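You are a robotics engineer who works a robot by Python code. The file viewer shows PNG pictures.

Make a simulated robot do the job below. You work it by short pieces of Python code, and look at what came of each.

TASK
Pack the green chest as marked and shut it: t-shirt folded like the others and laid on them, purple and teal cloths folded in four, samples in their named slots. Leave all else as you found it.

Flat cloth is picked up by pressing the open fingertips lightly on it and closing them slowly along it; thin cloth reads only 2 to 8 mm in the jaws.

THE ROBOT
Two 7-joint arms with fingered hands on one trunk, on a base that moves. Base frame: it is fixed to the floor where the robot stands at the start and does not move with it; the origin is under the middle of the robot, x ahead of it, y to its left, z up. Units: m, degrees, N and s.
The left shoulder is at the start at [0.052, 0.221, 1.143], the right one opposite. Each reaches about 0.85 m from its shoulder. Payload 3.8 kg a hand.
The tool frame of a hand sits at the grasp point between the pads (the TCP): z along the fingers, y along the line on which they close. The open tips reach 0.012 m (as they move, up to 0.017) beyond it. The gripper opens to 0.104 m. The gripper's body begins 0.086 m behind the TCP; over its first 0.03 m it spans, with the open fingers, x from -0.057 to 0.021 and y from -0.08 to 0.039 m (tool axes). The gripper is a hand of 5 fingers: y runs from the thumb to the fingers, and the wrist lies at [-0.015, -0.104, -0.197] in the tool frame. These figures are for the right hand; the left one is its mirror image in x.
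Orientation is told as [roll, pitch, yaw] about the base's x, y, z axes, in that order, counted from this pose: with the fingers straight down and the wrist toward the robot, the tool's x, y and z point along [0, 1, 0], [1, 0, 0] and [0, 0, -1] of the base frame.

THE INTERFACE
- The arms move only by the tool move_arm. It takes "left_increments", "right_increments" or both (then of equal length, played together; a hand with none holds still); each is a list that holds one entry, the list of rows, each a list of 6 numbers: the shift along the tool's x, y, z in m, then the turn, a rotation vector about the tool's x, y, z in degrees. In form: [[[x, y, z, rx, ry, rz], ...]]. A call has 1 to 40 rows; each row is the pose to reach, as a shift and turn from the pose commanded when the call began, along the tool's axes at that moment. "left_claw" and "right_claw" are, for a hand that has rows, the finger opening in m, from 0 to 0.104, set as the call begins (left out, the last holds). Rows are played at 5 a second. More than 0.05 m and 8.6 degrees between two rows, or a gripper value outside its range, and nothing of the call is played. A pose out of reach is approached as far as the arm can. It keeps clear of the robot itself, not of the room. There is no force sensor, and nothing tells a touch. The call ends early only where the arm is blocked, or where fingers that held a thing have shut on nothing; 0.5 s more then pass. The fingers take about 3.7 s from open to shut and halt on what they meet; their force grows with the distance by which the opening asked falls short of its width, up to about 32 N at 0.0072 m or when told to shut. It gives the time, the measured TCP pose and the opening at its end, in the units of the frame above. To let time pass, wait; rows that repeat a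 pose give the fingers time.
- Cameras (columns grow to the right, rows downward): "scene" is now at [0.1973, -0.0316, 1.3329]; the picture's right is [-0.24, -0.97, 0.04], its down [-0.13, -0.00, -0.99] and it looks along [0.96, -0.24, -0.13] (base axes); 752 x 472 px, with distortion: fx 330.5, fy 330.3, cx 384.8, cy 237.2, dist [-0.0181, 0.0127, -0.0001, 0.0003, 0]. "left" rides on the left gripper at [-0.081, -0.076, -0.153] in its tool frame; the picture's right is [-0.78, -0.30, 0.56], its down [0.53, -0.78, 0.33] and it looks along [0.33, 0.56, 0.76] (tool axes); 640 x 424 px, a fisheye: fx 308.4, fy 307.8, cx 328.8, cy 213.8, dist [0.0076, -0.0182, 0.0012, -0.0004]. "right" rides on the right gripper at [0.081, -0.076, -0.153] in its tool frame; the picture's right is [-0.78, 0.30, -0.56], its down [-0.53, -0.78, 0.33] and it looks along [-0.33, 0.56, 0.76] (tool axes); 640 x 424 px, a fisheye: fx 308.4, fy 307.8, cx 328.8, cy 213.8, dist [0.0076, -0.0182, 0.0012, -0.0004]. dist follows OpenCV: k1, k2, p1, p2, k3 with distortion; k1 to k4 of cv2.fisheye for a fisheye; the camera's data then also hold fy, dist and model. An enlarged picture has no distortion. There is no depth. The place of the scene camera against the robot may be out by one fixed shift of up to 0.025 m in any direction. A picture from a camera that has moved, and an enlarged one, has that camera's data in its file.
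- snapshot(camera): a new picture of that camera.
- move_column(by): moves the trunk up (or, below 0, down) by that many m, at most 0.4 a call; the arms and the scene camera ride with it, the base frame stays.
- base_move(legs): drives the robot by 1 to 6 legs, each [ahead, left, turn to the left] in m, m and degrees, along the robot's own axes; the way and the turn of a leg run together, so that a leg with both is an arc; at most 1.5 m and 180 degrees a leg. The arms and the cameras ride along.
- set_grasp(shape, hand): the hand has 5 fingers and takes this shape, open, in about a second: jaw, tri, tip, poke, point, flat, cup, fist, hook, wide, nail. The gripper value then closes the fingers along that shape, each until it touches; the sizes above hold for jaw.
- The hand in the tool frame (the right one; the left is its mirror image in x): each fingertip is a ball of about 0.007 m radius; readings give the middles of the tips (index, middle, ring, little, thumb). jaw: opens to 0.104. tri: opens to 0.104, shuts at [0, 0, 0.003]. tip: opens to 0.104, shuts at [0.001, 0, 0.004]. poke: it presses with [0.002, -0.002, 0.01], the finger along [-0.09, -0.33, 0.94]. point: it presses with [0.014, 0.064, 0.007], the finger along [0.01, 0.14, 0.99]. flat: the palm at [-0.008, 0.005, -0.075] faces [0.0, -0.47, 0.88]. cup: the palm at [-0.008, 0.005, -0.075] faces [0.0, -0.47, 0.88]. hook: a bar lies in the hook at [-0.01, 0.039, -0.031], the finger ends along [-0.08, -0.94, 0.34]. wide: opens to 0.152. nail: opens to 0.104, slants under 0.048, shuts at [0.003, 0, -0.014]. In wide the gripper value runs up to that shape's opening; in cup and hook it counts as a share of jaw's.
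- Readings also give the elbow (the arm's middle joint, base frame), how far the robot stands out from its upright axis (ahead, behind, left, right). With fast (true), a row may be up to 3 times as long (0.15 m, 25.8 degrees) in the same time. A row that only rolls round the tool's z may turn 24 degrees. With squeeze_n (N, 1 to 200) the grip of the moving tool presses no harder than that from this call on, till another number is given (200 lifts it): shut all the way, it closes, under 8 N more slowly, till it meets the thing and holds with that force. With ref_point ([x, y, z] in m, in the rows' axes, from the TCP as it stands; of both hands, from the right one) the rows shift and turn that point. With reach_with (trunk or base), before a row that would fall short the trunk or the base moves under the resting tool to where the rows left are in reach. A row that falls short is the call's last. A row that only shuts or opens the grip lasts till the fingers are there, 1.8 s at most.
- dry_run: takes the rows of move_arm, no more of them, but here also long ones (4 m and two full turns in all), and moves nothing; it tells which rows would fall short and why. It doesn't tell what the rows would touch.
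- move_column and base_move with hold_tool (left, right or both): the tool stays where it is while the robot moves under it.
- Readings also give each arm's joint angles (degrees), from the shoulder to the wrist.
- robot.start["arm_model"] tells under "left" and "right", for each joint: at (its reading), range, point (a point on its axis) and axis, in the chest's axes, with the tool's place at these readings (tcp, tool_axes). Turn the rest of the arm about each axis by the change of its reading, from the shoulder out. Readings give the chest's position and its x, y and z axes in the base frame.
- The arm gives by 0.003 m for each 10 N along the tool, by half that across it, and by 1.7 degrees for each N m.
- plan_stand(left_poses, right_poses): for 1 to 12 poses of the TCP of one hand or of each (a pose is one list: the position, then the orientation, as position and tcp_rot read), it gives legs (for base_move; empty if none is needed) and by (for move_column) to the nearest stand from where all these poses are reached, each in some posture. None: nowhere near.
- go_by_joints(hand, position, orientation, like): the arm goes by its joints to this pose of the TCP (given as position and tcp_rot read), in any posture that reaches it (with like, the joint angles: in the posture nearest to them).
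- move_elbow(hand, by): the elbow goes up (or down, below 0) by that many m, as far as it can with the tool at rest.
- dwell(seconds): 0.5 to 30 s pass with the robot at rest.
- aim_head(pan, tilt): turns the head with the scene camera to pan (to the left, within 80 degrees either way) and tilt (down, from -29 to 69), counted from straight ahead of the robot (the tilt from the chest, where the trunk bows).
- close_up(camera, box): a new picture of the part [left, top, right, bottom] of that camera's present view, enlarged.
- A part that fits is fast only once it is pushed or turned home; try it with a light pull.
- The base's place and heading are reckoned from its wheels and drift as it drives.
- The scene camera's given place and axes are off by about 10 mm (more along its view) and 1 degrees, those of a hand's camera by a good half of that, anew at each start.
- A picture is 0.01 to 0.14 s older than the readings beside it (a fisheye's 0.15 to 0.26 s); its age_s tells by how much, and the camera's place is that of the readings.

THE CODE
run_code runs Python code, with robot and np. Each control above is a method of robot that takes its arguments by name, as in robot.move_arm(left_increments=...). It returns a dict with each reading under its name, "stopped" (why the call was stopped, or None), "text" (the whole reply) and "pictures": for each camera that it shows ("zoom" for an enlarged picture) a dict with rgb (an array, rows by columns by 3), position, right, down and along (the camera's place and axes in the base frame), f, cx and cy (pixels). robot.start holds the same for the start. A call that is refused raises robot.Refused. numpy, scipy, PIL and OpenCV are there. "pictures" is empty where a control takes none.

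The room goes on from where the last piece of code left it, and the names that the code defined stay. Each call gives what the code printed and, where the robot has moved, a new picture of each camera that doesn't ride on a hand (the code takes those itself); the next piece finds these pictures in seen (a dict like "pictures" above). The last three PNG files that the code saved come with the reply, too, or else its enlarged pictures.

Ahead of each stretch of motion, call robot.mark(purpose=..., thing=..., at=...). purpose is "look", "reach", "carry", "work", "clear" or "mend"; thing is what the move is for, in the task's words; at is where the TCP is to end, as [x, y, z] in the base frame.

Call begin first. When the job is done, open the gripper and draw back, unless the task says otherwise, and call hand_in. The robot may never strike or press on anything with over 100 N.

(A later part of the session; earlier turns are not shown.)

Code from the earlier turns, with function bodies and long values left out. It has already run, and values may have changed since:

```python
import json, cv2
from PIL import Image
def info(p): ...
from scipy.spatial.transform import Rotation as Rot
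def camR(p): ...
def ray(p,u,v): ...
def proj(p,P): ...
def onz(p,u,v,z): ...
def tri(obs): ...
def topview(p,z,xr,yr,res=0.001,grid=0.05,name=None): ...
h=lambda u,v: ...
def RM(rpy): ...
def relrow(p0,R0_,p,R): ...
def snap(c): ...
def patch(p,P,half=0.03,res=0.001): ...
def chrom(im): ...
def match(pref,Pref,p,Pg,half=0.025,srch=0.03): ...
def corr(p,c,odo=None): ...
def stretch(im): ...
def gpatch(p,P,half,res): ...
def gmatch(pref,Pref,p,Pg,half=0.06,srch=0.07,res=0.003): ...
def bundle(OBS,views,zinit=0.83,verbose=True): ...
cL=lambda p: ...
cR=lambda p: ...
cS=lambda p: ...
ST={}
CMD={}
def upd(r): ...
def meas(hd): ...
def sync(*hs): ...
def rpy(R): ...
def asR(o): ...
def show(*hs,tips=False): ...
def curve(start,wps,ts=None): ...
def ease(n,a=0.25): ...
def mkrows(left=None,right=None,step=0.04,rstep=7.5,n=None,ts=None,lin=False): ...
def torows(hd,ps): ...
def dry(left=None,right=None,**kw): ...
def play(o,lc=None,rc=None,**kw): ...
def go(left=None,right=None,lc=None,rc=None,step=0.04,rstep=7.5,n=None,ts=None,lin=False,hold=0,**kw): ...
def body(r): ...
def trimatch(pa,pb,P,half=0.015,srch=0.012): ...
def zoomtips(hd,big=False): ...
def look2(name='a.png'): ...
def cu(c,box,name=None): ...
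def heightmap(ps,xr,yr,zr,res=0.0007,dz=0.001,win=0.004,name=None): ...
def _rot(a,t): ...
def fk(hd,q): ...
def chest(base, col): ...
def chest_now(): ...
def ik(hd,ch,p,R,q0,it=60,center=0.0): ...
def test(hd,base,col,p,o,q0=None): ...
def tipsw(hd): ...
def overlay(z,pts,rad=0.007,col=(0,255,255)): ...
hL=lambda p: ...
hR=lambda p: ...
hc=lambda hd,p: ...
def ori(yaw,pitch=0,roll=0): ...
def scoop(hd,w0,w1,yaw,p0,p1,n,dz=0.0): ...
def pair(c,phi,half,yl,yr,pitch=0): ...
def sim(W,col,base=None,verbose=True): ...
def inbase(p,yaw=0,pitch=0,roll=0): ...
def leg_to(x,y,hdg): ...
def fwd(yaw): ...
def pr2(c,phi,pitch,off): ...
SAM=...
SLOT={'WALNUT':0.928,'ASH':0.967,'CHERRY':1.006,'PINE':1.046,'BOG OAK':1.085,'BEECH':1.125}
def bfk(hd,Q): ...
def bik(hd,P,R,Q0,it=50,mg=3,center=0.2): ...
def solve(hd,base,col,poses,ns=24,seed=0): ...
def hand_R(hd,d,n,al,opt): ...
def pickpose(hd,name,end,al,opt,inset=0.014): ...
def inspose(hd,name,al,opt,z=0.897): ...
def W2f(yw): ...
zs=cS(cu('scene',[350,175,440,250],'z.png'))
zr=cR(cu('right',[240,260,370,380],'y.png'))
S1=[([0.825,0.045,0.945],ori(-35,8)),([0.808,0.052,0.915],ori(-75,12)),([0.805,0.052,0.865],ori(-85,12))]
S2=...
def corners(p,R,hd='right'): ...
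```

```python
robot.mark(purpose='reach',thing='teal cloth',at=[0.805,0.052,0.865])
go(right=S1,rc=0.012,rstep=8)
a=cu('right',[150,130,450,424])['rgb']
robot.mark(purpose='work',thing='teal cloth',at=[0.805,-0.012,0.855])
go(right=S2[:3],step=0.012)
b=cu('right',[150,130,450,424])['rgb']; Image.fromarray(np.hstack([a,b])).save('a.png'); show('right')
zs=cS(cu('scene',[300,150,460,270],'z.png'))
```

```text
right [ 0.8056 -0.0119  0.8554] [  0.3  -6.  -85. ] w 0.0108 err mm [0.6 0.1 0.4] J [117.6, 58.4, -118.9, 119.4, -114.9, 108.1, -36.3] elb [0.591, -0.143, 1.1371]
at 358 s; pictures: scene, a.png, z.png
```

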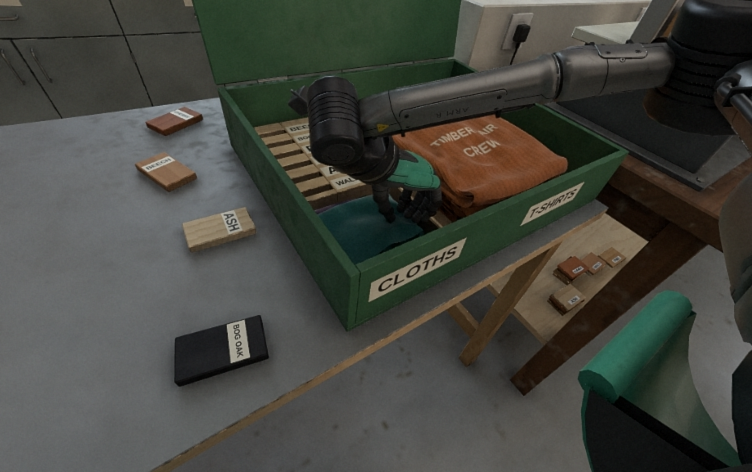

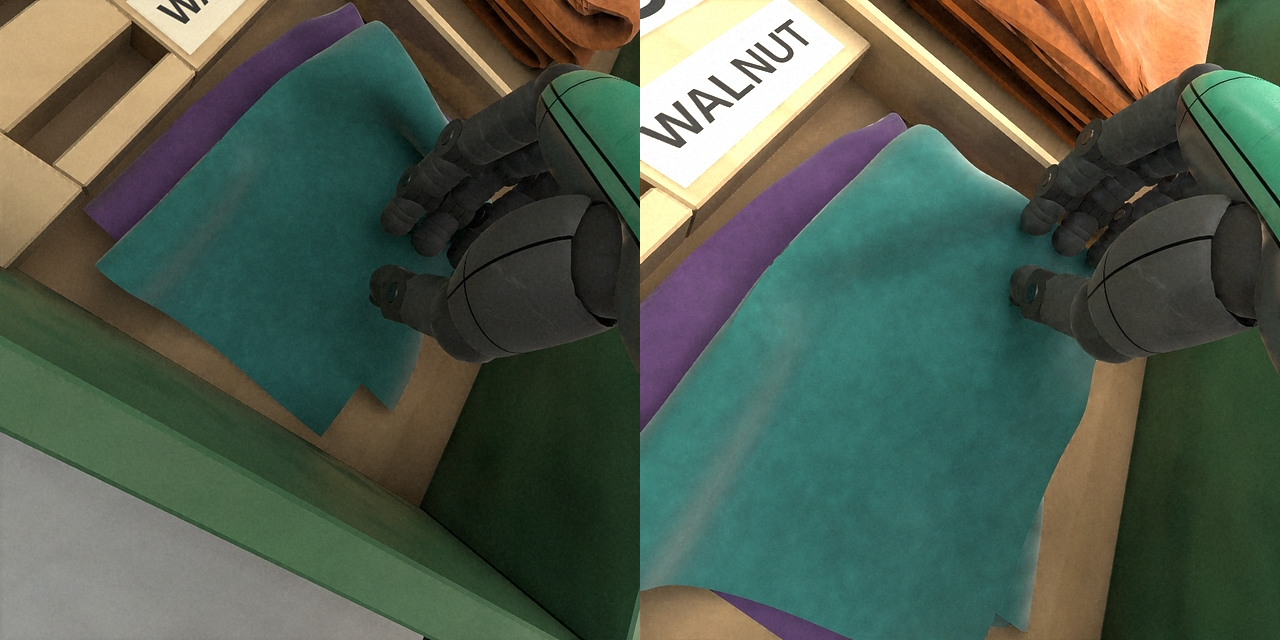

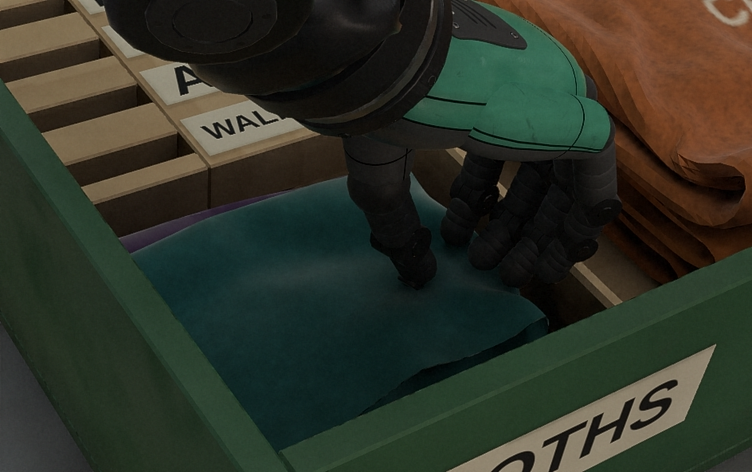

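```python
o=ori(-85,-6)
robot.mark(purpose='work',thing='teal cloth',at=[0.805,-0.011,0.835])
go(right=[([0.805,-0.011,0.835],o)],n=3,hold=1); show('right')
robot.mark(purpose='work',thing='teal cloth',at=[0.858,-0.011,0.835])
go(right=[([0.808,-0.010,0.862],o),([0.835,-0.008,0.882],o),([0.857,-0.010,0.868],o),([0.858,-0.011,0.835],o)],step=0.016,hold=1); show('right')
robot.mark(purpose='clear',thing='teal cloth',at=[0.83,0.02,0.95])
go(right=[([0.856,-0.008,0.88],o),([0.83,0.02,0.95],ori(-88,0))],step=0.03); show('right')
zs=cS(cu('scene',[300,150,460,270],'z.png')); zr=cR(cu('right',[200,130,420,350],'y.png'))
```

```text
right [ 0.8048 -0.0111  0.8359] [  0.2  -6.  -85. ] w 0.0113 err mm [-0.2 -0.1  0.9] J [115.2, 57.6, -119.7, 118.6, -116.4, 106.4, -34.9] elb [0.596, -0.14, 1.1301]
right [ 0.8577 -0.0112  0.835 ] [  0.2  -5.9 -85. ] w 0.012 err mm [-0.3 -0.2  0. ] J [113.9, 50.8, -118.8, 106.2, -115.2, 102.7, -40.0] elb [0.6221, -0.1171, 1.1328]
right [0.8295 0.0193 0.9504] [  0.   -0.1 -88.1] w 0.012 err mm [-0.5 -0.7  0.4] J [132.0, 52.5, -117.6, 112.2, -97.1, 110.5, -40.3] elb [0.5969, -0.123, 1.1901]
at 363 s; pictures: scene, z.png, y.png
```

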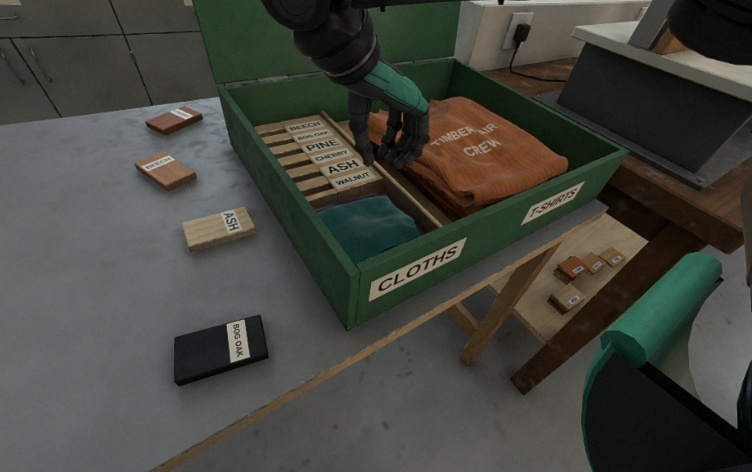

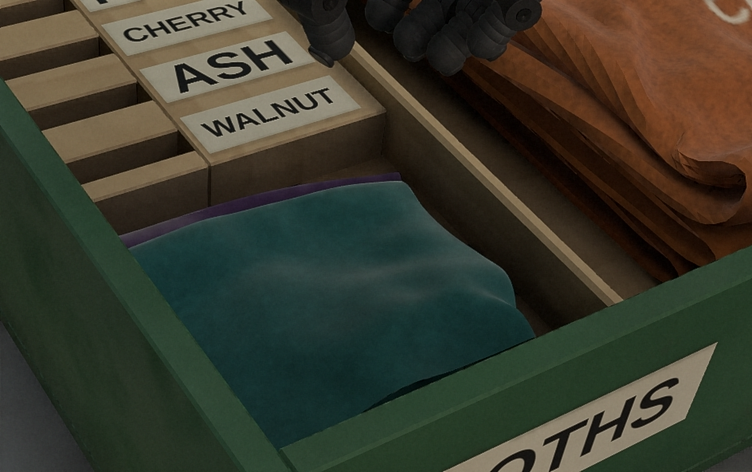

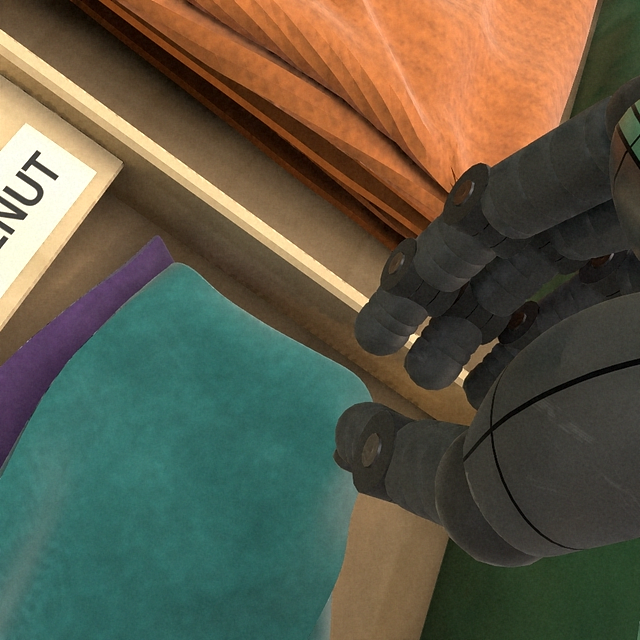

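```python
pB=snap('right'); sB=snap('scene')
zB=cu('right',[0,40,330,370],'y.png')
topview(cR(pB),0.83,(0.70,1.18),(-0.08,0.16),0.0006,0.02,'t.png')
robot.mark(purpose='reach',thing='BEECH sample',at=[1.095,0.245,0.812])
upd(robot.set_grasp(shape='tip',hand='right')); show('right',tips=True)
zs=cS(cu('scene',[270,10,490,190],'z.png'))
```

```text
right [0.8297 0.0195 0.9502] [ -0.1  -0.1 -88.1] w 0.0989 err mm [-0.3 -0.5  0.2] J [132.0, 52.5, -117.6, 112.2, -97.1, 110.5, -40.3] elb [0.5977, -0.123, 1.1902]
   tips [[0.0024, 0.0582, 0.0023], [-0.0096, -0.0032, -0.0447], [-0.024, -0.0075, -0.05], [-0.0364, -0.0093, -0.0581], [-0.0004, -0.057, 0.0021]]
at 364 s; pictures: scene, y.png, t.png, z.png
```

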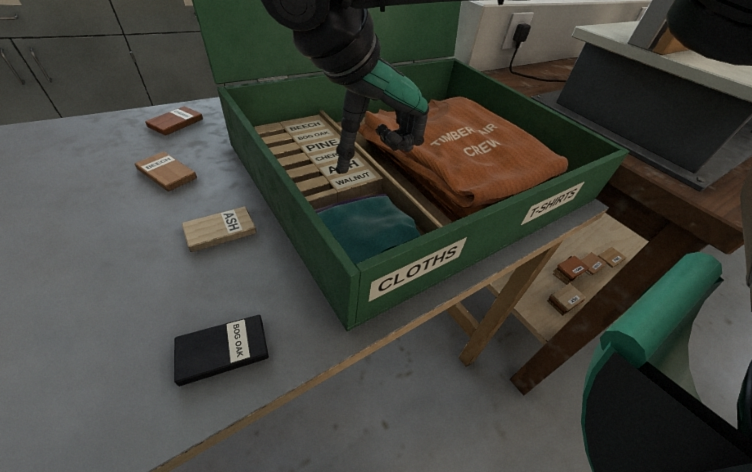

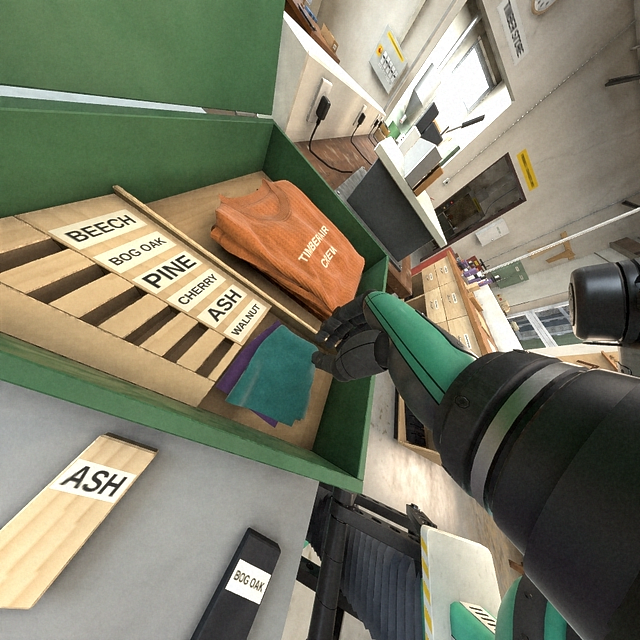

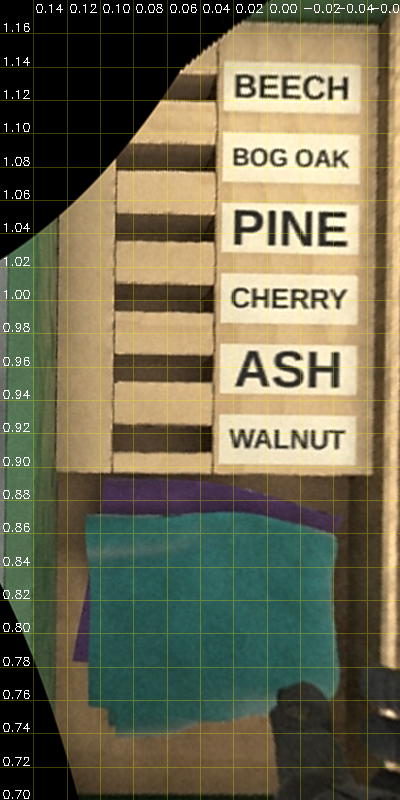

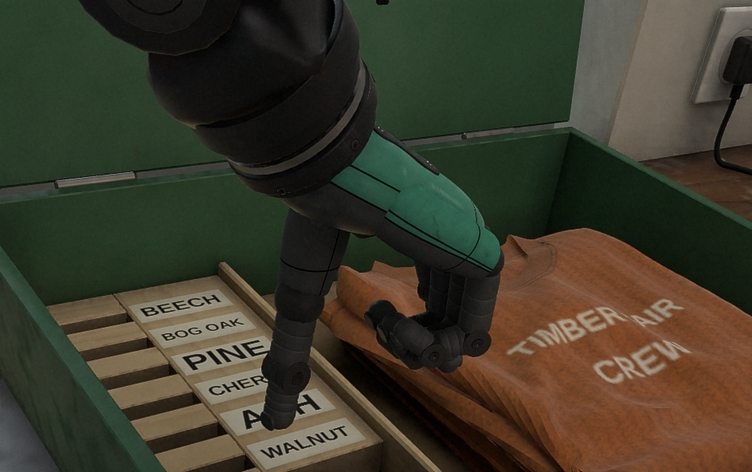

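```python
def HR(psi,tau):  # right hand: index side toward azimuth psi, lowered by tau
    a=np.radians(tau); h=fwd(psi); x=h*np.cos(a)-np.array([0,0,1.])*np.sin(a); z=-h*np.sin(a)-np.array([0,0,1.])*np.cos(a); return np.c_[x,np.cross(z,x),z]
AL=42
def pick_pt(name,psi,inset=0.014):
    x,y,a=SAM[name]; return np.array([x,y,0.812])+fwd(psi)*(0.0475-inset)
def path(name,psi,al=AL,n=14):
    p0=pick_pt(name,psi); p1=np.array([SLOT[name],0.063,0.896]); out=[]
    out.append((p0,psi,al)); a=p0+[0,0,0.05]; out.append((a,psi,al)); b=p1+[0,0,0.13]
    for u in np.linspace(0,1,n)[1:]:
        p=a+(b-a)*u; p[2]=a[2]+(b[2]-a[2])*min(1,u*2); out.append((p,psi*(1-u),al+(al-90-al)*u))
    out.append((p1+[0,0,0.06],0,al-90)); out.append((p1,0,al-90))
    return [(p,HR(s_,t)) for p,s_,t in out]
def follow(stands,poses,q0,hd='right'):
    ch=[chest(s_[:3],s_[3]) for s_ in stands]; C=np.array([c for c,_ in ch]); RC=np.array([r for _,r in ch]); Q=np.tile(q0,(len(stands),1)).astype(float) if np.ndim(q0)==1 else q0.copy()
    E=[];Qs=[];EL=[]
    for k,(p,R) in enumerate(poses):
        Q,e,pts=bik(hd,np.einsum('nji,nj->ni',RC,p-C),RC.transpose(0,2,1)@R,Q,it=40 if k==0 else 14,center=0.1)
        E.append(e);Qs.append(Q);EL.append(np.einsum('nij,nj->ni',RC,pts[:,3])+C)
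    return np.array(E).T,np.stack(Qs,1),np.stack(EL,1)
stands=[(bx,by,h,c) for bx in(0.36,0.42) for by in(0.31,0.4,0.47,0.55,0.63) for h in(-20,0,20) for c in(0.96,1.03,1.11,1.2)]
opts={'BEECH':[-159.7,200.3],'BOG OAK':[78.4,-101.6],'PINE':[-180,180],'CHERRY':[117.2],'ASH':[86.9],'WALNUT':[-69,111]}
RES={}
for nm,ps in opts.items():
    for psi in ps:
        E,Qs,EL=follow(stands,path(nm,psi)[::-1],np.array(ST['right_joint angles']))
        RES[nm,psi]=(E,Qs,EL)
keys=list(RES); print(keys)
sc=[]
for i,s_ in enumerate(stands):
    f=[RES[k][0][i].max() for k in keys]; ok={k[0] for k,v in zip(keys,f) if v<0.003}
    sc.append((len(ok),s_,' '.join(f'{v*1000:3.0f}' for v in f)))
for t in sorted(sc,key=lambda t:-t[0])[:25]: print(t)
print([t for t in sc if t[1]==(0.36,0.31,0,1.11)])
```

```text
[('BEECH', -159.7), ('BEECH', 200.3), ('BOG OAK', 78.4), ('BOG OAK', -101.6), ('PINE', -180), ('PINE', 180), ('CHERRY', 117.2), ('ASH', 86.9), ('WALNUT', -69), ('WALNUT', 111)]
(4, (0.36, 0.63, 0, 1.11), '153 176   1  29  34   0 159   0   2 147')
(3, (0.36, 0.31, 20, 1.11), ' 95 106   0  42  27   0  78   0 121 241')
(3, (0.36, 0.31, 20, 1.2), ' 91  83   0   0  17   0 142   0 152 298')
(3, (0.36, 0.4, 0, 0.96), '143 149   0  84  78   0  93   0 143 366')
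(3, (0.36, 0.4, 0, 1.03), '133 189   0  30  54   0 116   0 144 371')
(3, (0.36, 0.4, 0, 1.11), '127  86   0   6  41   0 121   0 154 300')
(3, (0.36, 0.4, 0, 1.2), '149 115   0   0  46   0 179   0 173 369')
(3, (0.36, 0.4, 20, 1.11), ' 87 209   0  42  27   0  36   0 270 223')
(3, (0.36, 0.47, -20, 0.96), '178 149   0  54  95   0 190   0 213 287')
(3, (0.36, 0.47, -20, 1.03), '180 191   0  36  81   0 200   0 215 419')
(3, (0.36, 0.47, -20, 1.11), '185 159   0  24  74   0 215   0 220 372')
(3, (0.36, 0.47, 0, 0.96), '125 182   0  91  84   0  87   0 112 309')
(3, (0.36, 0.47, 0, 1.03), '131 141   0  41  50   0 103   0  94 242')
(3, (0.36, 0.47, 0, 1.11), '128 232   0   8  35   0 130   0 103 267')
(3, (0.36, 0.55, -20, 0.96), '184 197   0  57 103   0 190   0 158 228')
(3, (0.36, 0.55, -20, 1.03), '184 169   0  39  84   0 202   0 155 261')
(3, (0.36, 0.55, -20, 1.11), '197 186   0  26  79   0 201   0 150 243')
(3, (0.36, 0.55, 0, 1.11), '133 262   0  16  32   0 131   0  48 151')
(3, (0.36, 0.63, -20, 1.03), '197 210   0  46  72   0 226   0  91 213')
(3, (0.42, 0.31, 20, 1.11), ' 53 193   0  14   8   0   1  20 109 320')
(3, (0.42, 0.31, 20, 1.2), ' 48 135   0   0   0   0  66   0 139 317')
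(3, (0.42, 0.4, 0, 1.03), ' 87 150   0  23  36   0  23   0 134 322')
(3, (0.42, 0.4, 0, 1.11), ' 98  94   0   0  17   0  81   0 155 376')
(3, (0.42, 0.47, -20, 0.96), '152 209   0  65 101   0 139   0 188 286')
(3, (0.42, 0.47, -20, 1.03), '144 169   0  18  56   0 134   0 207 301')
[(2, (0.36, 0.31, 0, 1.11), '130 128   0   8  62   8 167   0 233 460')]
at 364 s; pictures: none, as the robot has not moved
```

```python
def multi(stand,poses,hd='right',ns=40,show_=4,minel=0.93):
    Q,e,W=solve(hd,stand[:3],stand[3],poses[:1],ns=ns); Q=Q[0][e[0]<0.002]
    if not len(Q): return None
    E,Qs,EL=follow([stand]*len(Q),poses,Q,hd)
    jump=np.abs(np.diff(Qs,axis=1)).max((1,2)); sc=E.max(1)+np.maximum(0,minel-EL[:,:,2].min(1))+np.maximum(0,jump-45)*0.001
    o=np.argsort(sc)
    return sc[o],E[o],Qs[o],EL[o]
for st in [(0.42,0.31,0,1.03),(0.42,0.47,0,1.03),(0.42,0.47,0,1.11),(0.42,0.31,20,1.03)]:
  for psi in (-159.7,200.3):
    r=multi(st,path('BEECH',psi))
    if r is None: print(st,psi,None); continue
    print(st,psi,np.round(r[0][:3],3),np.round(r[1][0]*1000).astype(int),np.round(r[2][0][[0,-1]]).astype(int).tolist(),np.round(r[3][0][[0,-1]],2).tolist())
```

```text
(0.42, 0.31, 0, 1.03) -159.7 [0.111 0.122 0.123] [ 0  0  0  0 23 63 99 89 88 71 43  7  0  0  0  0  0] [[88, 41, -70, 82, -73, 50, 82], [130, 37, -119, 95, -130, 87, -11]] [[0.74, -0.08, 0.95], [0.75, -0.06, 1.1]]
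(0.42, 0.31, 0, 1.03) 200.3 [0.001 0.001 0.001] [0 0 0 0 0 0 0 1 0 0 0 0 0 0 0 0 0] [[-63, 140, 68, 82, 145, -34, -115], [-52, 143, 63, 95, 48, -88, 168]] [[0.75, -0.08, 1.05], [0.75, -0.07, 1.09]]
(0.42, 0.47, 0, 1.03) -159.7 [0.086 0.086 0.086] [ 0  0  0  6 40 67 82 85 74 49 28  0  0 10  4  9 23] [[127, -15, 130, 75, 107, 93, -1], [149, -20, 144, 94, -31, 4, -38]] [[0.79, 0.3, 1.1], [0.74, 0.33, 1.18]]
(0.42, 0.47, 0, 1.03) 200.3 [0.    0.014 0.04 ] [0 0 0 0 0 0 0 0 0 0 0 0 0 0 0 0 0] [[-63, 126, 67, 75, 153, -51, -132], [-39, 127, 46, 95, 47, -70, 160]] [[0.7, 0.03, 1.04], [0.68, 0.03, 1.11]]
(0.42, 0.47, 0, 1.11) -159.7 [0.093 0.094 0.094] [ 0  0  0 24 49 70 89 84 74 60 33  0  0  0  0  0  0] [[62, 38, -39, 59, -79, 70, 54], [109, 52, -115, 85, -145, 69, -20]] [[0.69, 0.09, 0.97], [0.68, 0.03, 1.12]]
(0.42, 0.47, 0, 1.11) 200.3 [0. 0. 0.] [0 0 0 0 0 0 0 0 0 0 0 0 0 0 0 0 0] [[56, 28, -17, 59, 82, -80, -126], [54, 41, -33, 85, 1, -80, 126]] [[0.69, 0.12, 0.94], [0.66, 0.07, 0.95]]
(0.42, 0.31, 20, 1.03) -159.7 [0.056 0.056 0.056] [ 0  0  0  0  0 25 46 56 49 24  0  0  2 44 30 17 18] [[138, -15, 134, 101, 109, 85, -8], [157, -20, 144, 113, -68, 7, 5]] [[0.8, 0.28, 1.15], [0.74, 0.28, 1.21]]
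(0.42, 0.31, 20, 1.03) 200.3 [0.    0.    0.007] [0 0 0 0 0 0 0 0 0 0 0 0 0 0 0 0 0] [[-42, 105, 47, 101, 137, -32, -110], [-27, 110, 39, 114, 44, -93, 169]] [[0.76, -0.09, 1.05], [0.77, -0.08, 1.09]]
at 364 s; pictures: none, as the robot has not moved
```

```python
WR=np.array([-0.015,-0.104,-0.197])
def carry(p0,psi,p1,al=AL,be=None,n=14,bump=0.06,pull=(0,0,0),psi1=0):
    be=90-al if be is None else be
    a=p0+HR(psi,al)@WR; b=p1+HR(psi1,-be)@WR; out=[]
    for u in np.linspace(0,1,n):
        R=HR(psi+(psi1-psi)*u,al+(-be-al)*u); w=a+(b-a)*u+(np.array(pull)+[0,0,bump])*np.sin(np.pi*u)
        out.append((w-R@WR,R))
    return out
def path(name,psi,al=AL,bump=0.08,pull=(0,0,0)):
    p0=pick_pt(name,psi); p1=np.array([SLOT[name],0.063,0.896])
    return [(p0,HR(psi,al))]+carry(p0+[0,0,0.06],psi,p1+[0,0,0.12],al,bump=bump,pull=pull)+[(p1+[0,0,0.06],HR(0,al-90)),(p1,HR(0,al-90))]
stands=[(bx,by,h,c) for bx in(0.36,0.43) for by in(0.31,0.4,0.47,0.55,0.63) for h in(-15,0,15,30) for c in(0.96,1.03,1.11,1.2)]
opts={'BEECH':[-159.7],'BOG OAK':[78.4,-101.6],'PINE':[-180,180],'CHERRY':[117.2],'ASH':[86.9],'WALNUT':[-69]}
RES={}
for nm,ps in opts.items():
    for psi in ps:
        RES[nm,psi]=follow(stands,path(nm,psi)[::-1],np.array(ST['right_joint angles']))
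keys=list(RES); print(keys)
sc=[]
for i,s_ in enumerate(stands):
    f=[RES[k][0][i].max() for k in keys]; ok={k[0] for k,v in zip(keys,f) if v<0.003}
    sc.append((len(ok),s_,' '.join(f'{v*1000:3.0f}' for v in f)))
for t in sorted(sc,key=lambda t:-t[0])[:25]: print(t)
print([t for t in sc if t[1]==(0.36,0.31,0,1.11)])
for k in keys: print(k,[stands[i] for i in range(len(stands)) if RES[k][0][i].max()<0.003][:14])
```

```text
[('BEECH', -159.7), ('BOG OAK', 78.4), ('BOG OAK', -101.6), ('PINE', -180), ('PINE', 180), ('CHERRY', 117.2), ('ASH', 86.9), ('WALNUT', -69)]
(4, (0.36, 0.31, 15, 1.2), '  0   0   0  24   0 156   0 174')
(4, (0.36, 0.4, 30, 1.03), '  0  32   0  96   0  50   0 203')
(4, (0.36, 0.4, 30, 1.11), '  1  15   0 209   0  21   0 210')
(4, (0.36, 0.63, 0, 1.11), ' 49   3  45  41   0 124   0   2')
(4, (0.43, 0.31, 15, 1.2), '  0   0   0  42   0  77   0 163')
(4, (0.43, 0.4, -15, 1.11), '  0   0   0   0   0 129   0 193')
(4, (0.43, 0.4, 0, 1.11), '  0   0   8   0   0  40   0 156')
(4, (0.43, 0.4, 0, 1.2), '  0   0   0  30   3 107   0 167')
(4, (0.43, 0.47, -15, 1.11), '  0   0   0   0   0  95   0 181')
(3, (0.36, 0.31, 0, 1.11), '  1   0   0  10   8 163   0 235')
(3, (0.36, 0.31, 15, 1.03), ' 51   0  83  74   0  32   0 127')
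(3, (0.36, 0.31, 15, 1.11), '  8   0  26  50   0  99   0 146')
(3, (0.36, 0.31, 30, 1.11), ' 86   0   0 134   0  19   2 280')
(3, (0.36, 0.31, 30, 1.2), '  5   0  56  38   0  94   0 131')
(3, (0.36, 0.4, -15, 1.11), ' 41   0   0   0   6 199   0 258')
(3, (0.36, 0.4, -15, 1.2), ' 87   0   0   3  14 241   0 242')
(3, (0.36, 0.4, 0, 0.96), ' 68   0 119 102   0  64   0 134')
(3, (0.36, 0.4, 0, 1.03), ' 28   0  34  64   0  80   0 147')
(3, (0.36, 0.4, 0, 1.11), ' 11   0   0   0   0 105   0 158')
(3, (0.36, 0.4, 0, 1.2), ' 42   0   0  12   0 177   0 173')
(3, (0.36, 0.4, 15, 1.03), ' 78   0 137  91   0  32   0 300')
(3, (0.36, 0.4, 15, 1.11), ' 31   0  77  35   0  71   0  79')
(3, (0.36, 0.4, 15, 1.2), '  0   0   0  26   4 118   0 160')
(3, (0.36, 0.47, -15, 0.96), ' 52   0  64  67   0 176   0 177')
(3, (0.36, 0.47, -15, 1.03), ' 36   0   5   0   0 183   0 182')
[(3, (0.36, 0.31, 0, 1.11), '  1   0   0  10   8 163   0 235')]
('BEECH', -159.7) [(0.36, 0.31, 0, 1.11), (0.36, 0.31, 15, 1.2), (0.36, 0.4, 15, 1.2), (0.36, 0.4, 30, 1.03), (0.36, 0.4, 30, 1.11), (0.36, 0.47, 30, 1.03), (0.36, 0.47, 30, 1.11), (0.36, 0.55, 30, 1.03), (0.36, 0.55, 30, 1.11), (0.43, 0.31, -15, 1.11), (0.43, 0.31, 0, 1.11), (0.43, 0.31, 0, 1.2), (0.43, 0.31, 15, 1.2), (0.43, 0.31, 30, 1.03)]
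('BOG OAK', 78.4) [(0.36, 0.31, -15, 0.96), (0.36, 0.31, -15, 1.03), (0.36, 0.31, -15, 1.11), (0.36, 0.31, -15, 1.2), (0.36, 0.31, 0, 0.96), (0.36, 0.31, 0, 1.03), (0.36, 0.31, 0, 1.11), (0.36, 0.31, 0, 1.2), (0.36, 0.31, 15, 1.03), (0.36, 0.31, 15, 1.11), (0.36, 0.31, 15, 1.2), (0.36, 0.31, 30, 1.11), (0.36, 0.31, 30, 1.2), (0.36, 0.4, -15, 0.96)]
('BOG OAK', -101.6) [(0.36, 0.31, -15, 1.03), (0.36, 0.31, -15, 1.11), (0.36, 0.31, -15, 1.2), (0.36, 0.31, 0, 1.03), (0.36, 0.31, 0, 1.11), (0.36, 0.31, 0, 1.2), (0.36, 0.31, 15, 1.2), (0.36, 0.31, 30, 1.03), (0.36, 0.31, 30, 1.11), (0.36, 0.4, -15, 1.03), (0.36, 0.4, -15, 1.11), (0.36, 0.4, -15, 1.2), (0.36, 0.4, 0, 1.11), (0.36, 0.4, 0, 1.2)]
('PINE', -180) [(0.36, 0.4, -15, 1.11), (0.36, 0.4, -15, 1.2), (0.36, 0.4, 0, 1.11), (0.36, 0.47, -15, 1.03), (0.36, 0.47, -15, 1.11), (0.36, 0.47, -15, 1.2), (0.36, 0.47, 0, 1.11), (0.36, 0.55, -15, 1.03), (0.36, 0.55, -15, 1.11), (0.36, 0.55, -15, 1.2), (0.36, 0.63, -15, 1.11), (0.36, 0.63, 0, 1.2), (0.43, 0.31, 15, 1.11), (0.43, 0.4, -15, 1.11)]
('PINE', 180) [(0.36, 0.31, 15, 0.96), (0.36, 0.31, 15, 1.03), (0.36, 0.31, 15, 1.11), (0.36, 0.31, 15, 1.2), (0.36, 0.31, 30, 1.03), (0.36, 0.31, 30, 1.11), (0.36, 0.31, 30, 1.2), (0.36, 0.4, 0, 0.96), (0.36, 0.4, 0, 1.03), (0.36, 0.4, 0, 1.11), (0.36, 0.4, 0, 1.2), (0.36, 0.4, 15, 0.96), (0.36, 0.4, 15, 1.03), (0.36, 0.4, 15, 1.11)]
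('CHERRY', 117.2) [(0.43, 0.4, 15, 1.03), (0.43, 0.4, 15, 1.11), (0.43, 0.4, 30, 1.11), (0.43, 0.47, 15, 1.03), (0.43, 0.47, 15, 1.11), (0.43, 0.47, 30, 0.96), (0.43, 0.47, 30, 1.03), (0.43, 0.47, 30, 1.11), (0.43, 0.55, 30, 1.11)]
('ASH', 86.9) [(0.36, 0.31, -15, 0.96), (0.36, 0.31, -15, 1.03), (0.36, 0.31, -15, 1.11), (0.36, 0.31, 0, 0.96), (0.36, 0.31, 0, 1.03), (0.36, 0.31, 0, 1.11), (0.36, 0.31, 0, 1.2), (0.36, 0.31, 15, 1.03), (0.36, 0.31, 15, 1.11), (0.36, 0.31, 15, 1.2), (0.36, 0.31, 30, 1.11), (0.36, 0.31, 30, 1.2), (0.36, 0.4, -15, 0.96), (0.36, 0.4, -15, 1.03)]
('WALNUT', -69) [(0.36, 0.63, 0, 1.11)]
at 364 s; pictures: none, as the robot has not moved
```

```python
robot.mark(purpose='reach',thing='BEECH sample',at=[1.095,0.245,0.812])
r=robot.base_move(legs=[leg_to(0.425,0.40,0)]); body(r)
upd(robot.aim_head(pan=-18,tilt=28))
show('left','right')
s=cS(snap('scene'))
def tiles(s,nms,name='t.png',half=0.08):
    ims=[]
    for k in nms:
        x,y=SAM[k][:2]; uv=proj(s,np.array([x,y,0.81])); u,v=int(uv[0]),int(uv[1]); u=min(max(u,75),752-75); v=min(max(v,47),472-47)
        z=cS(cu('scene',[u-75,v-47,u+75,v+47])); im=topview(z,0.817,(x-half,x+half),(y-half,y+half),0.0004,0.02)[:399,:399].copy()
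        a=SAM[k][2]; P=np.array([[x,y,0]+sx*0.0475*fwd(a)+sy*0.0275*fwd(a+90) for sx,sy in((1,1),(1,-1),(-1,-1),(-1,1))])
        cv2.polylines(im,[np.int32(np.round(np.c_[(y+half-P[:,1]),(x+half-P[:,0])]/0.0004))],True,(0,255,255),1); ims.append(im)
    Image.fromarray(np.hstack(ims)).save(name)
tiles(s,['BEECH','BOG OAK','CHERRY'])
```

```text
base [0.4262, 0.4007, 0.7] chest [0.4535, 0.4014, 1.1076] bow 11.3 travel [-0.183, 0.274] out [0.51, 0.38, 0.56, 0.51]
left [0.8633 0.7327 0.9793] [-0.1 -8.  -0.1] w 0.0357 err mm [-0.8 -0.9  0.9] J [46.3, 118.2, -30.7, 138.0, 79.3, -41.9, 46.9] elb [0.438, 0.886, 1.2169]
right [0.9031 0.1078 0.9499] [  0.    0.  -87.9] w 0.1037 err mm [-0.8 -1.2  0.1] J [132.0, 52.6, -117.5, 112.3, -97.2, 110.4, -40.2] elb [0.6711, -0.0359, 1.1901]
at 366 s; pictures: scene, t.png
```

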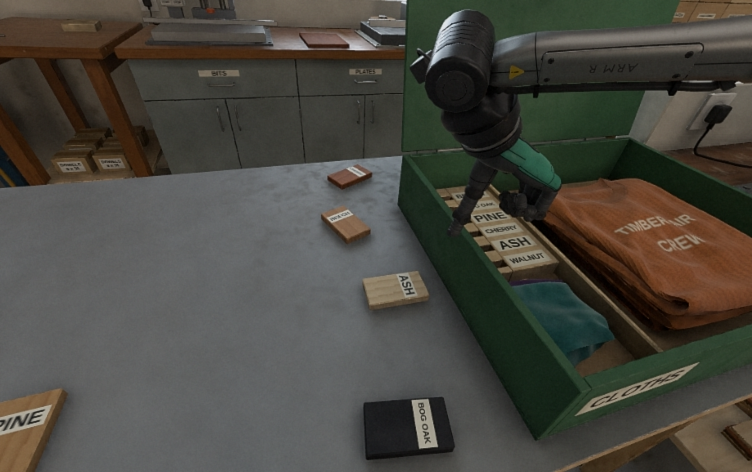

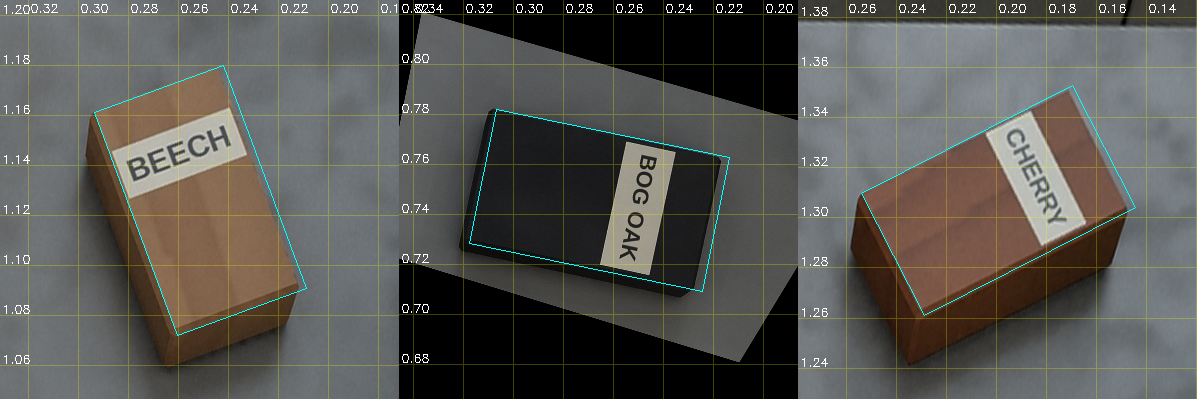

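```python
for k in SAM: SAM[k]=(SAM[k][0],SAM[k][1]+0.002,SAM[k][2])
def sm(u): u=np.clip(u,0,1); return u*u*(3-2*u)
def wfun(A,B,bump=0.06,pull=(0,0,0),up=0.0,dn=0.0,H=None,wr=None,r0=0.12,r1=0.88):
    # A,B=(p,psi,tau). first rises by 'up', last comes straight down by 'dn'; the turn is about the wrist's centre
    H=H or HR; wr=WR if wr is None else wr
    a=np.array(A[0])+H(*A[1:])@wr; b=np.array(B[0])+H(*B[1:])@wr; ez=np.array([0,0,1.])
    def f(t):
        u=sm((t-r0)/(r1-r0))*0.5+0.5*np.clip((t-r0)/(r1-r0),0,1)
        R=H(A[1]+(B[1]-A[1])*u,A[2]+(B[2]-A[2])*u)
        k0=1-(1-min(1,t/(2*r0)))**2 if r0>0 else 1; k1=1-(1-min(1,(1-t)/(2*(1-r1))))**2 if r1<1 else 1
        w=a+(b-a)*u+(np.array(pull)+bump*ez)*np.sin(np.pi*u)+ez*(up*k0*(1-u)+dn*k1*u)
        return w-R@wr,R
    return f
def dense(f,step=0.04,rstep=8.0,N=400):
    ts=np.linspace(0,1,N); ps=[f(t) for t in ts]
    d=[max(np.linalg.norm(a[0]-b[0])/step,np.degrees(Rot.from_matrix(a[1].T@b[1]).magnitude())/rstep) for a,b in zip(ps[:-1],ps[1:])]
    s_=np.r_[0,np.cumsum(d)]+np.arange(N)*1e-9; T=s_[-1]
    n=int(np.ceil(T))+2; v=np.ones(n); v[[0,-1]]=0.35; v[[1,-2]]=np.minimum(v[[1,-2]],0.75); c=np.cumsum(v)/v.sum()*T
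    return [f(t) for t in np.interp(c,s_,ts)]
def dryp(o):
    k=max(1,int(np.ceil(len(list(o.values())[0])/40)))
    t=robot.dry_run(**{hd+'_increments':[torows(hd,ps[::-1][::k][::-1])] for hd,ps in o.items()})['text']
    return len(list(o.values())[0]),[l for l in t.split('\n') if 'fingertips' not in l]
def handpts(hd='right',held=None):
    P=[([0,0.04,0.003],0.008),([0,-0.04,0.003],0.008),([0.003,0.05,-0.03],0.011),([0,-0.045,-0.04],0.014),([-0.045,0.028,-0.045],0.012),([-0.012,0.03,-0.035],0.011),([-0.015,-0.03,-0.10],0.042),([-0.015,-0.07,-0.145],0.04),([-0.015,-0.104,-0.197],0.055),([0.087,-0.086,-0.166],0.028)]
    if held is not None: P+= [(q,0.0) for q in held]
    sg=np.array([1 if hd=='right' else -1,1,1]); return np.array([np.array(p)*sg for p,r in P]),np.array([r for p,r in P])
BOX={'table':([0.66,-0.5,0.7],[1.41,1.45,0.803]),'lwall':([0.693,0.127,0.8],[1.185,0.141,0.92]),'nwall':([0.693,-0.455,0.8],[0.708,0.141,0.92]),'fwall':([1.168,-0.455,0.8],[1.185,0.141,0.92]),
     'shirts':([0.75,-0.42,0.8],[1.13,-0.10,0.885]),'rack':([0.9,-0.055,0.8],[1.17,0.127,0.841]),'lid':([1.178,-0.47,0.915],[1.22,0.141,1.05]),'lid2':([1.197,-0.47,1.05],[1.28,0.141,1.41])}
def clear(ps,hd='right',held=None,thr=0.03):
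    L_,r=handpts(hd,held); out={}
    for i,(p,R) in enumerate(ps):
        W=L_@R.T+p
        for k,(lo,hi) in BOX.items():
            d=np.linalg.norm(np.maximum(0,np.maximum(np.array(lo)-W,W-np.array(hi))),axis=1)-r; j=d.argmin()
            if d[j]<thr and (k not in out or d[j]<out[k][0]): out[k]=(round(float(d[j]),3),i,int(j))
    return out
def simp(ps,hd='right'):
    b=ST['robot x, y, heading']; E,Qs,EL=follow([(*b,ST['chest position'][2])],[CMD[hd]]+ps,np.array(ST[hd+'_joint angles']),hd)
    print('emax',round(E.max()*1000),'at',E.argmax(),'qend',np.round(Qs[0,-1]).astype(int).tolist(),'elbow min z',EL[0,:,2].min().round(2),'end',EL[0,-1].round(2))
psi=SAM['BEECH'][2]-180
B=(pick_pt('BEECH',psi)+[0,0,0.04],psi,AL)
f=wfun((CMD['right'][0],2.1,0),B,bump=0.03,up=0.04,dn=0.05,r0=0.04,r1=0.9)
ps=dense(f); print(len(ps),clear(ps)); simp(ps)
for p,R in ps[::3]: print(np.round(p,3),np.round(p+R@WR,3))
oL=mkrows(left=[([0.78,0.90,1.0],ori(8,-8))],n=len(ps))
o={'right':ps,'left':oL['left']}; print(dryp(o))
```

```text
25 {'lwall': (-0.001, 24, 9)}
emax 0 at 10 qend [89, 47, -85, 72, -50, 49, 60] elbow min z 1.05 end [ 0.71 -0.01  1.05]
[0.904 0.109 0.963] [0.885 0.212 1.16 ]
[0.871 0.1   0.985] [0.899 0.2   1.183]
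[0.837 0.116 0.98 ] [0.918 0.185 1.176]
[0.826 0.154 0.972] [0.936 0.17  1.165]
[0.845 0.202 0.961] [0.955 0.154 1.149]
[0.895 0.244 0.946] [0.973 0.139 1.127]
[0.971 0.264 0.928] [0.992 0.123 1.1  ]
[1.061 0.254 0.908] [1.011 0.108 1.069]
[1.095 0.241 0.852] [1.017 0.102 1.008]
(25, ['every row is in reach'])
at 366 s; pictures: scene
```

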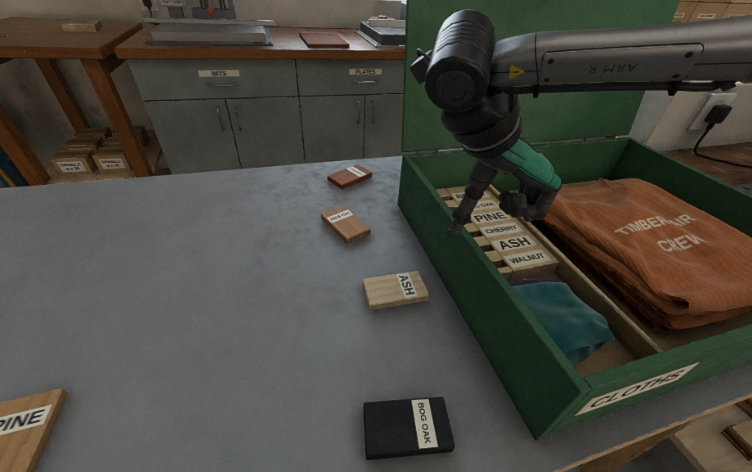

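```python
zs=cS(cu('scene',[430,120,600,245])); zr=hR(cu('right',[250,130,450,340]))
p,R=meas('right')
Image.fromarray(overlay(zs,tipsw('right'))).save('z.png'); Image.fromarray(overlay(zr,tipsw('right'))).save('y.png')
pl=snap('left'); Image.fromarray(pl['rgb']).save('l.png'); print(proj(pl,p))
```

```text
[-10000. -10000.]
at 366 s; pictures: z.png, y.png, l.png
```

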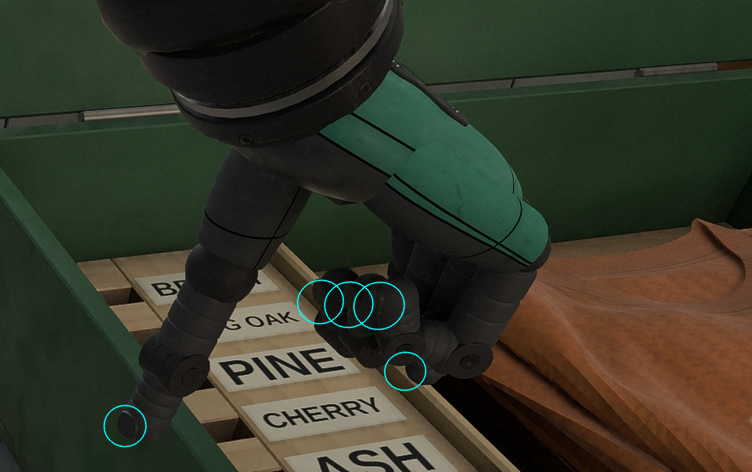

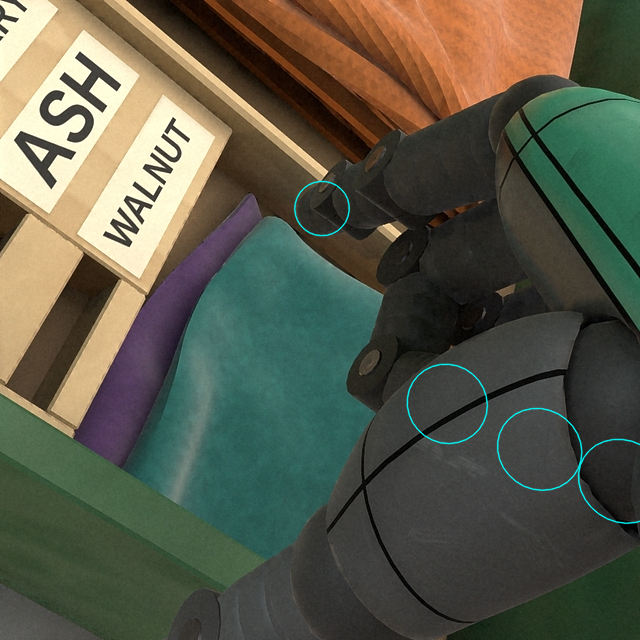

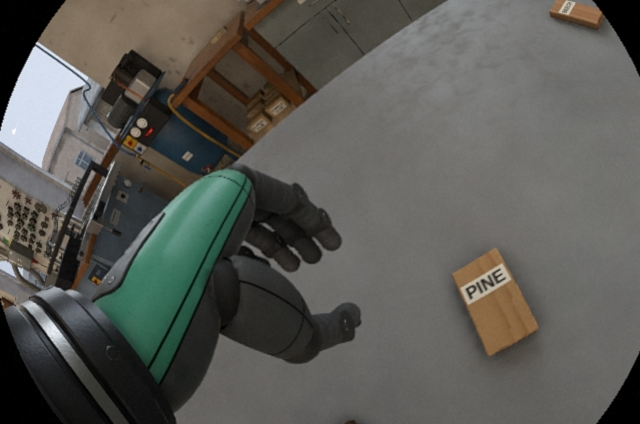

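```python
def onplane(pic,u,v,P0,n):
    o,d=ray(pic,u,v); return o+d*((np.array(P0)-o)@n)/(d@n)
for nm,uv,xt in(('little PIP',(472,360),-0.051),('little DIP',(402,355),-0.047),('little MCP',(530,255),-0.056)):
    P=onplane(zs,*uv,p+R[:,0]*xt,R[:,0]); q=R.T@(P-p); print(nm,np.round(q,3),[round(-q[2]*np.cos(np.radians(t))+q[0]*np.sin(np.radians(t)),3) for t in(30,35,40,45)])
for nm,uv,xt in(('mid PIP',(403,257),-0.003),('mid DIP',(370,362),-0.003)):
    P=onplane(zr,*uv,p+R[:,0]*xt,R[:,0]); print(nm,np.round(R.T@(P-p),3))
for al in(35,40):
    p0=pick_pt('BEECH',psi); p1=np.array([SLOT['BEECH'],0.063,0.896])
    f=wfun((p0,psi+180,-al),(p1+[0,0,0.04],-180,90-al),bump=0.03,up=0.13,dn=0.09)
    ps=dense(f)+[(p1,HR(-180,90-al))]
    print(al,len(ps),clear(ps)); 
    ap=dense(wfun((CMD['right'][0],2.1,0),(p0,psi+180,-al),bump=0.0,up=0.04,dn=0.1,r0=0.05)); print(clear(ap)); simp(ap); simp(ap+ps)
    print(dryp({'right':ap+ps}))
```

```text
little PIP [-0.051  0.023 -0.046] [np.float64(0.015), np.float64(0.009), np.float64(0.003), np.float64(-0.003)]
little DIP [-0.047 -0.002 -0.05 ] [np.float64(0.02), np.float64(0.014), np.float64(0.008), np.float64(0.002)]
little MCP [-0.056  0.02  -0.087] [np.float64(0.047), np.float64(0.039), np.float64(0.031), np.float64(0.022)]
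mid PIP [-0.003  0.031 -0.032]
mid DIP [-0.003  0.005 -0.03 ]
35 35 {'table': (0.012, 0, 0), 'lwall': (0.003, 34, 2)}
{'lwall': (0.004, 5, 0), 'table': (-0.001, 11, 0)}
emax 0 at 2 qend [104, 31, -115, 90, -139, 75, -21] elbow min z 1.1 end [0.76 0.05 1.1 ]
emax 0 at 29 qend [83, 64, -77, 74, -45, 38, 51] elbow min z 1.06 end [ 0.65 -0.07  1.06]
(47, ['right hand would fall short: row 23 (row 23: the arm is stretched; short by 0.052 m and 310.0 degrees; another posture of the arm reaches the last pose; with reach_with the robot looks for a place from which the rows are in reach)'])
40 35 {'table': (0.012, 0, 0), 'lwall': (0.003, 34, 2)}
{'lwall': (0.002, 5, 0), 'table': (-0.001, 11, 0)}
emax 0 at 2 qend [103, 33, -117, 93, -145, 74, -15] elbow min z 1.1 end [0.76 0.05 1.1 ]
emax 0 at 30 qend [86, 62, -78, 71, -48, 43, 58] elbow min z 1.06 end [ 0.66 -0.06  1.06]
(47, ['right hand would fall short: row 23 (row 23: the arm is stretched; short by 0.053 m and 314.0 degrees; another posture of the arm reaches the last pose; with reach_with the robot looks for a place from which the rows are in reach)'])
at 366 s; pictures: scene
```

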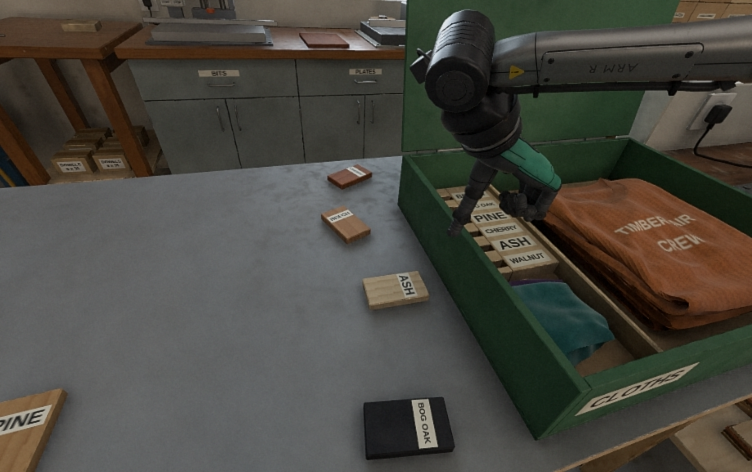

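```python
_torows0=torows
def torows(hd,ps):
    rows=np.array(_torows0(hd,ps),float); prev=np.zeros(3)
    for r_ in rows:
        v=r_[3:]; m=np.linalg.norm(v)
        if m>90:
            alt=v*(1-360/m)
            if np.linalg.norm(alt-prev)<np.linalg.norm(v-prev): r_[3:]=alt
        prev=r_[3:].copy()
    return rows.tolist()
al=35; psiB=SAM['BEECH'][2]; p0=pick_pt('BEECH',psiB-180)
ap=dense(wfun((CMD['right'][0],2.1,0),(p0+[0,0,0.035],psiB,-al),bump=0.02,up=0.04,dn=0.08,r0=0.05,r1=0.85),step=0.035); print(len(ap),clear(ap))
f=wfun((p0,psiB,-al),(p1+[0,0,0.04],-180,90-al),bump=0.03,up=0.13,dn=0.09); ps=dense(f)+[(p1,HR(-180,90-al))]
print(dryp({'right':ap+ps}))
o={'right':ap,'left':mkrows(left=[([0.78,0.90,1.0],ori(8,-8))],n=len(ap))['left']}; d=dryp(o); print(d)
if 'every row' in d[1][0]:
    robot.mark(purpose='reach',thing='BEECH sample',at=p0.tolist())
    play(o,rc=0.078); show('right',tips=True)
    pr=snap('right'); zr=hR(cu('right',[150,130,450,424])); Image.fromarray(overlay(zr,tipsw('right')[[0,4]])).save('y.png')
```

```text
13 {'lwall': (0.029, 6, 0)}
(48, ['every row is in reach'])
(13, ['every row is in reach'])
right [1.0942 0.2402 0.8471] [ 34.9   0.  -69.8] w 0.078 err mm [-0.4 -1.2  0.1] J [112.2, 29.7, -121.0, 92.1, -132.2, 74.0, -20.7] elb [0.7571, 0.0579, 1.137]
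   tips [[0.0, 0.0459, 0.0044], [-0.0099, -0.0039, -0.046], [-0.0246, -0.0068, -0.0548], [-0.036, -0.0078, -0.0613], [0.0001, -0.0463, 0.0027]]
at 369 s; pictures: scene, y.png
```

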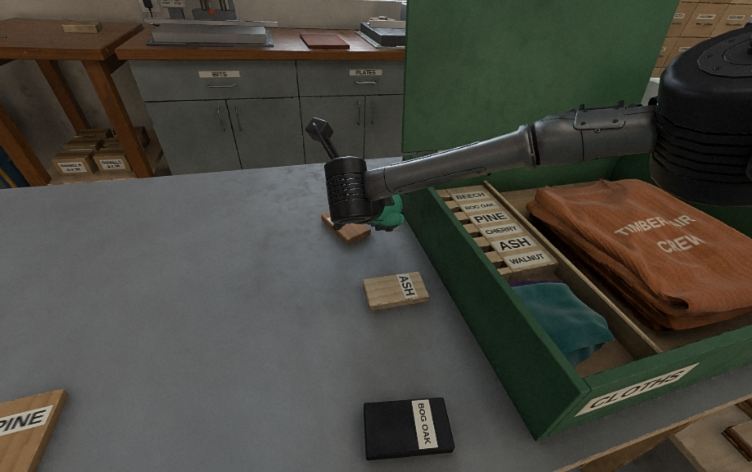

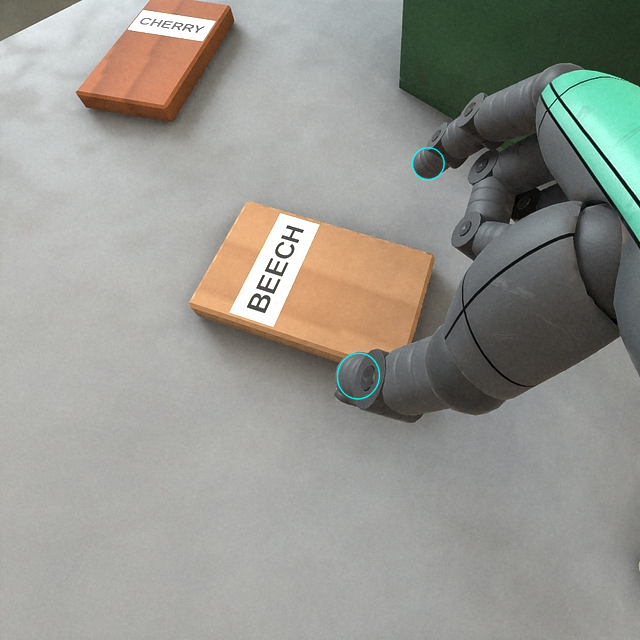

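```python
zr=hR(cu('right',[225,200,385,340],'y.png'))
x,y=SAM['BEECH'][:2]
a=topview(zr,0.817,(x-0.07,x+0.07),(y-0.07,y+0.07),0.00025,0.01); Image.fromarray(a).save('t.png'); print(zr['position'])
```

```text
[1.0511 0.3074 1.0179]
at 369 s; pictures: y.png, t.png
```

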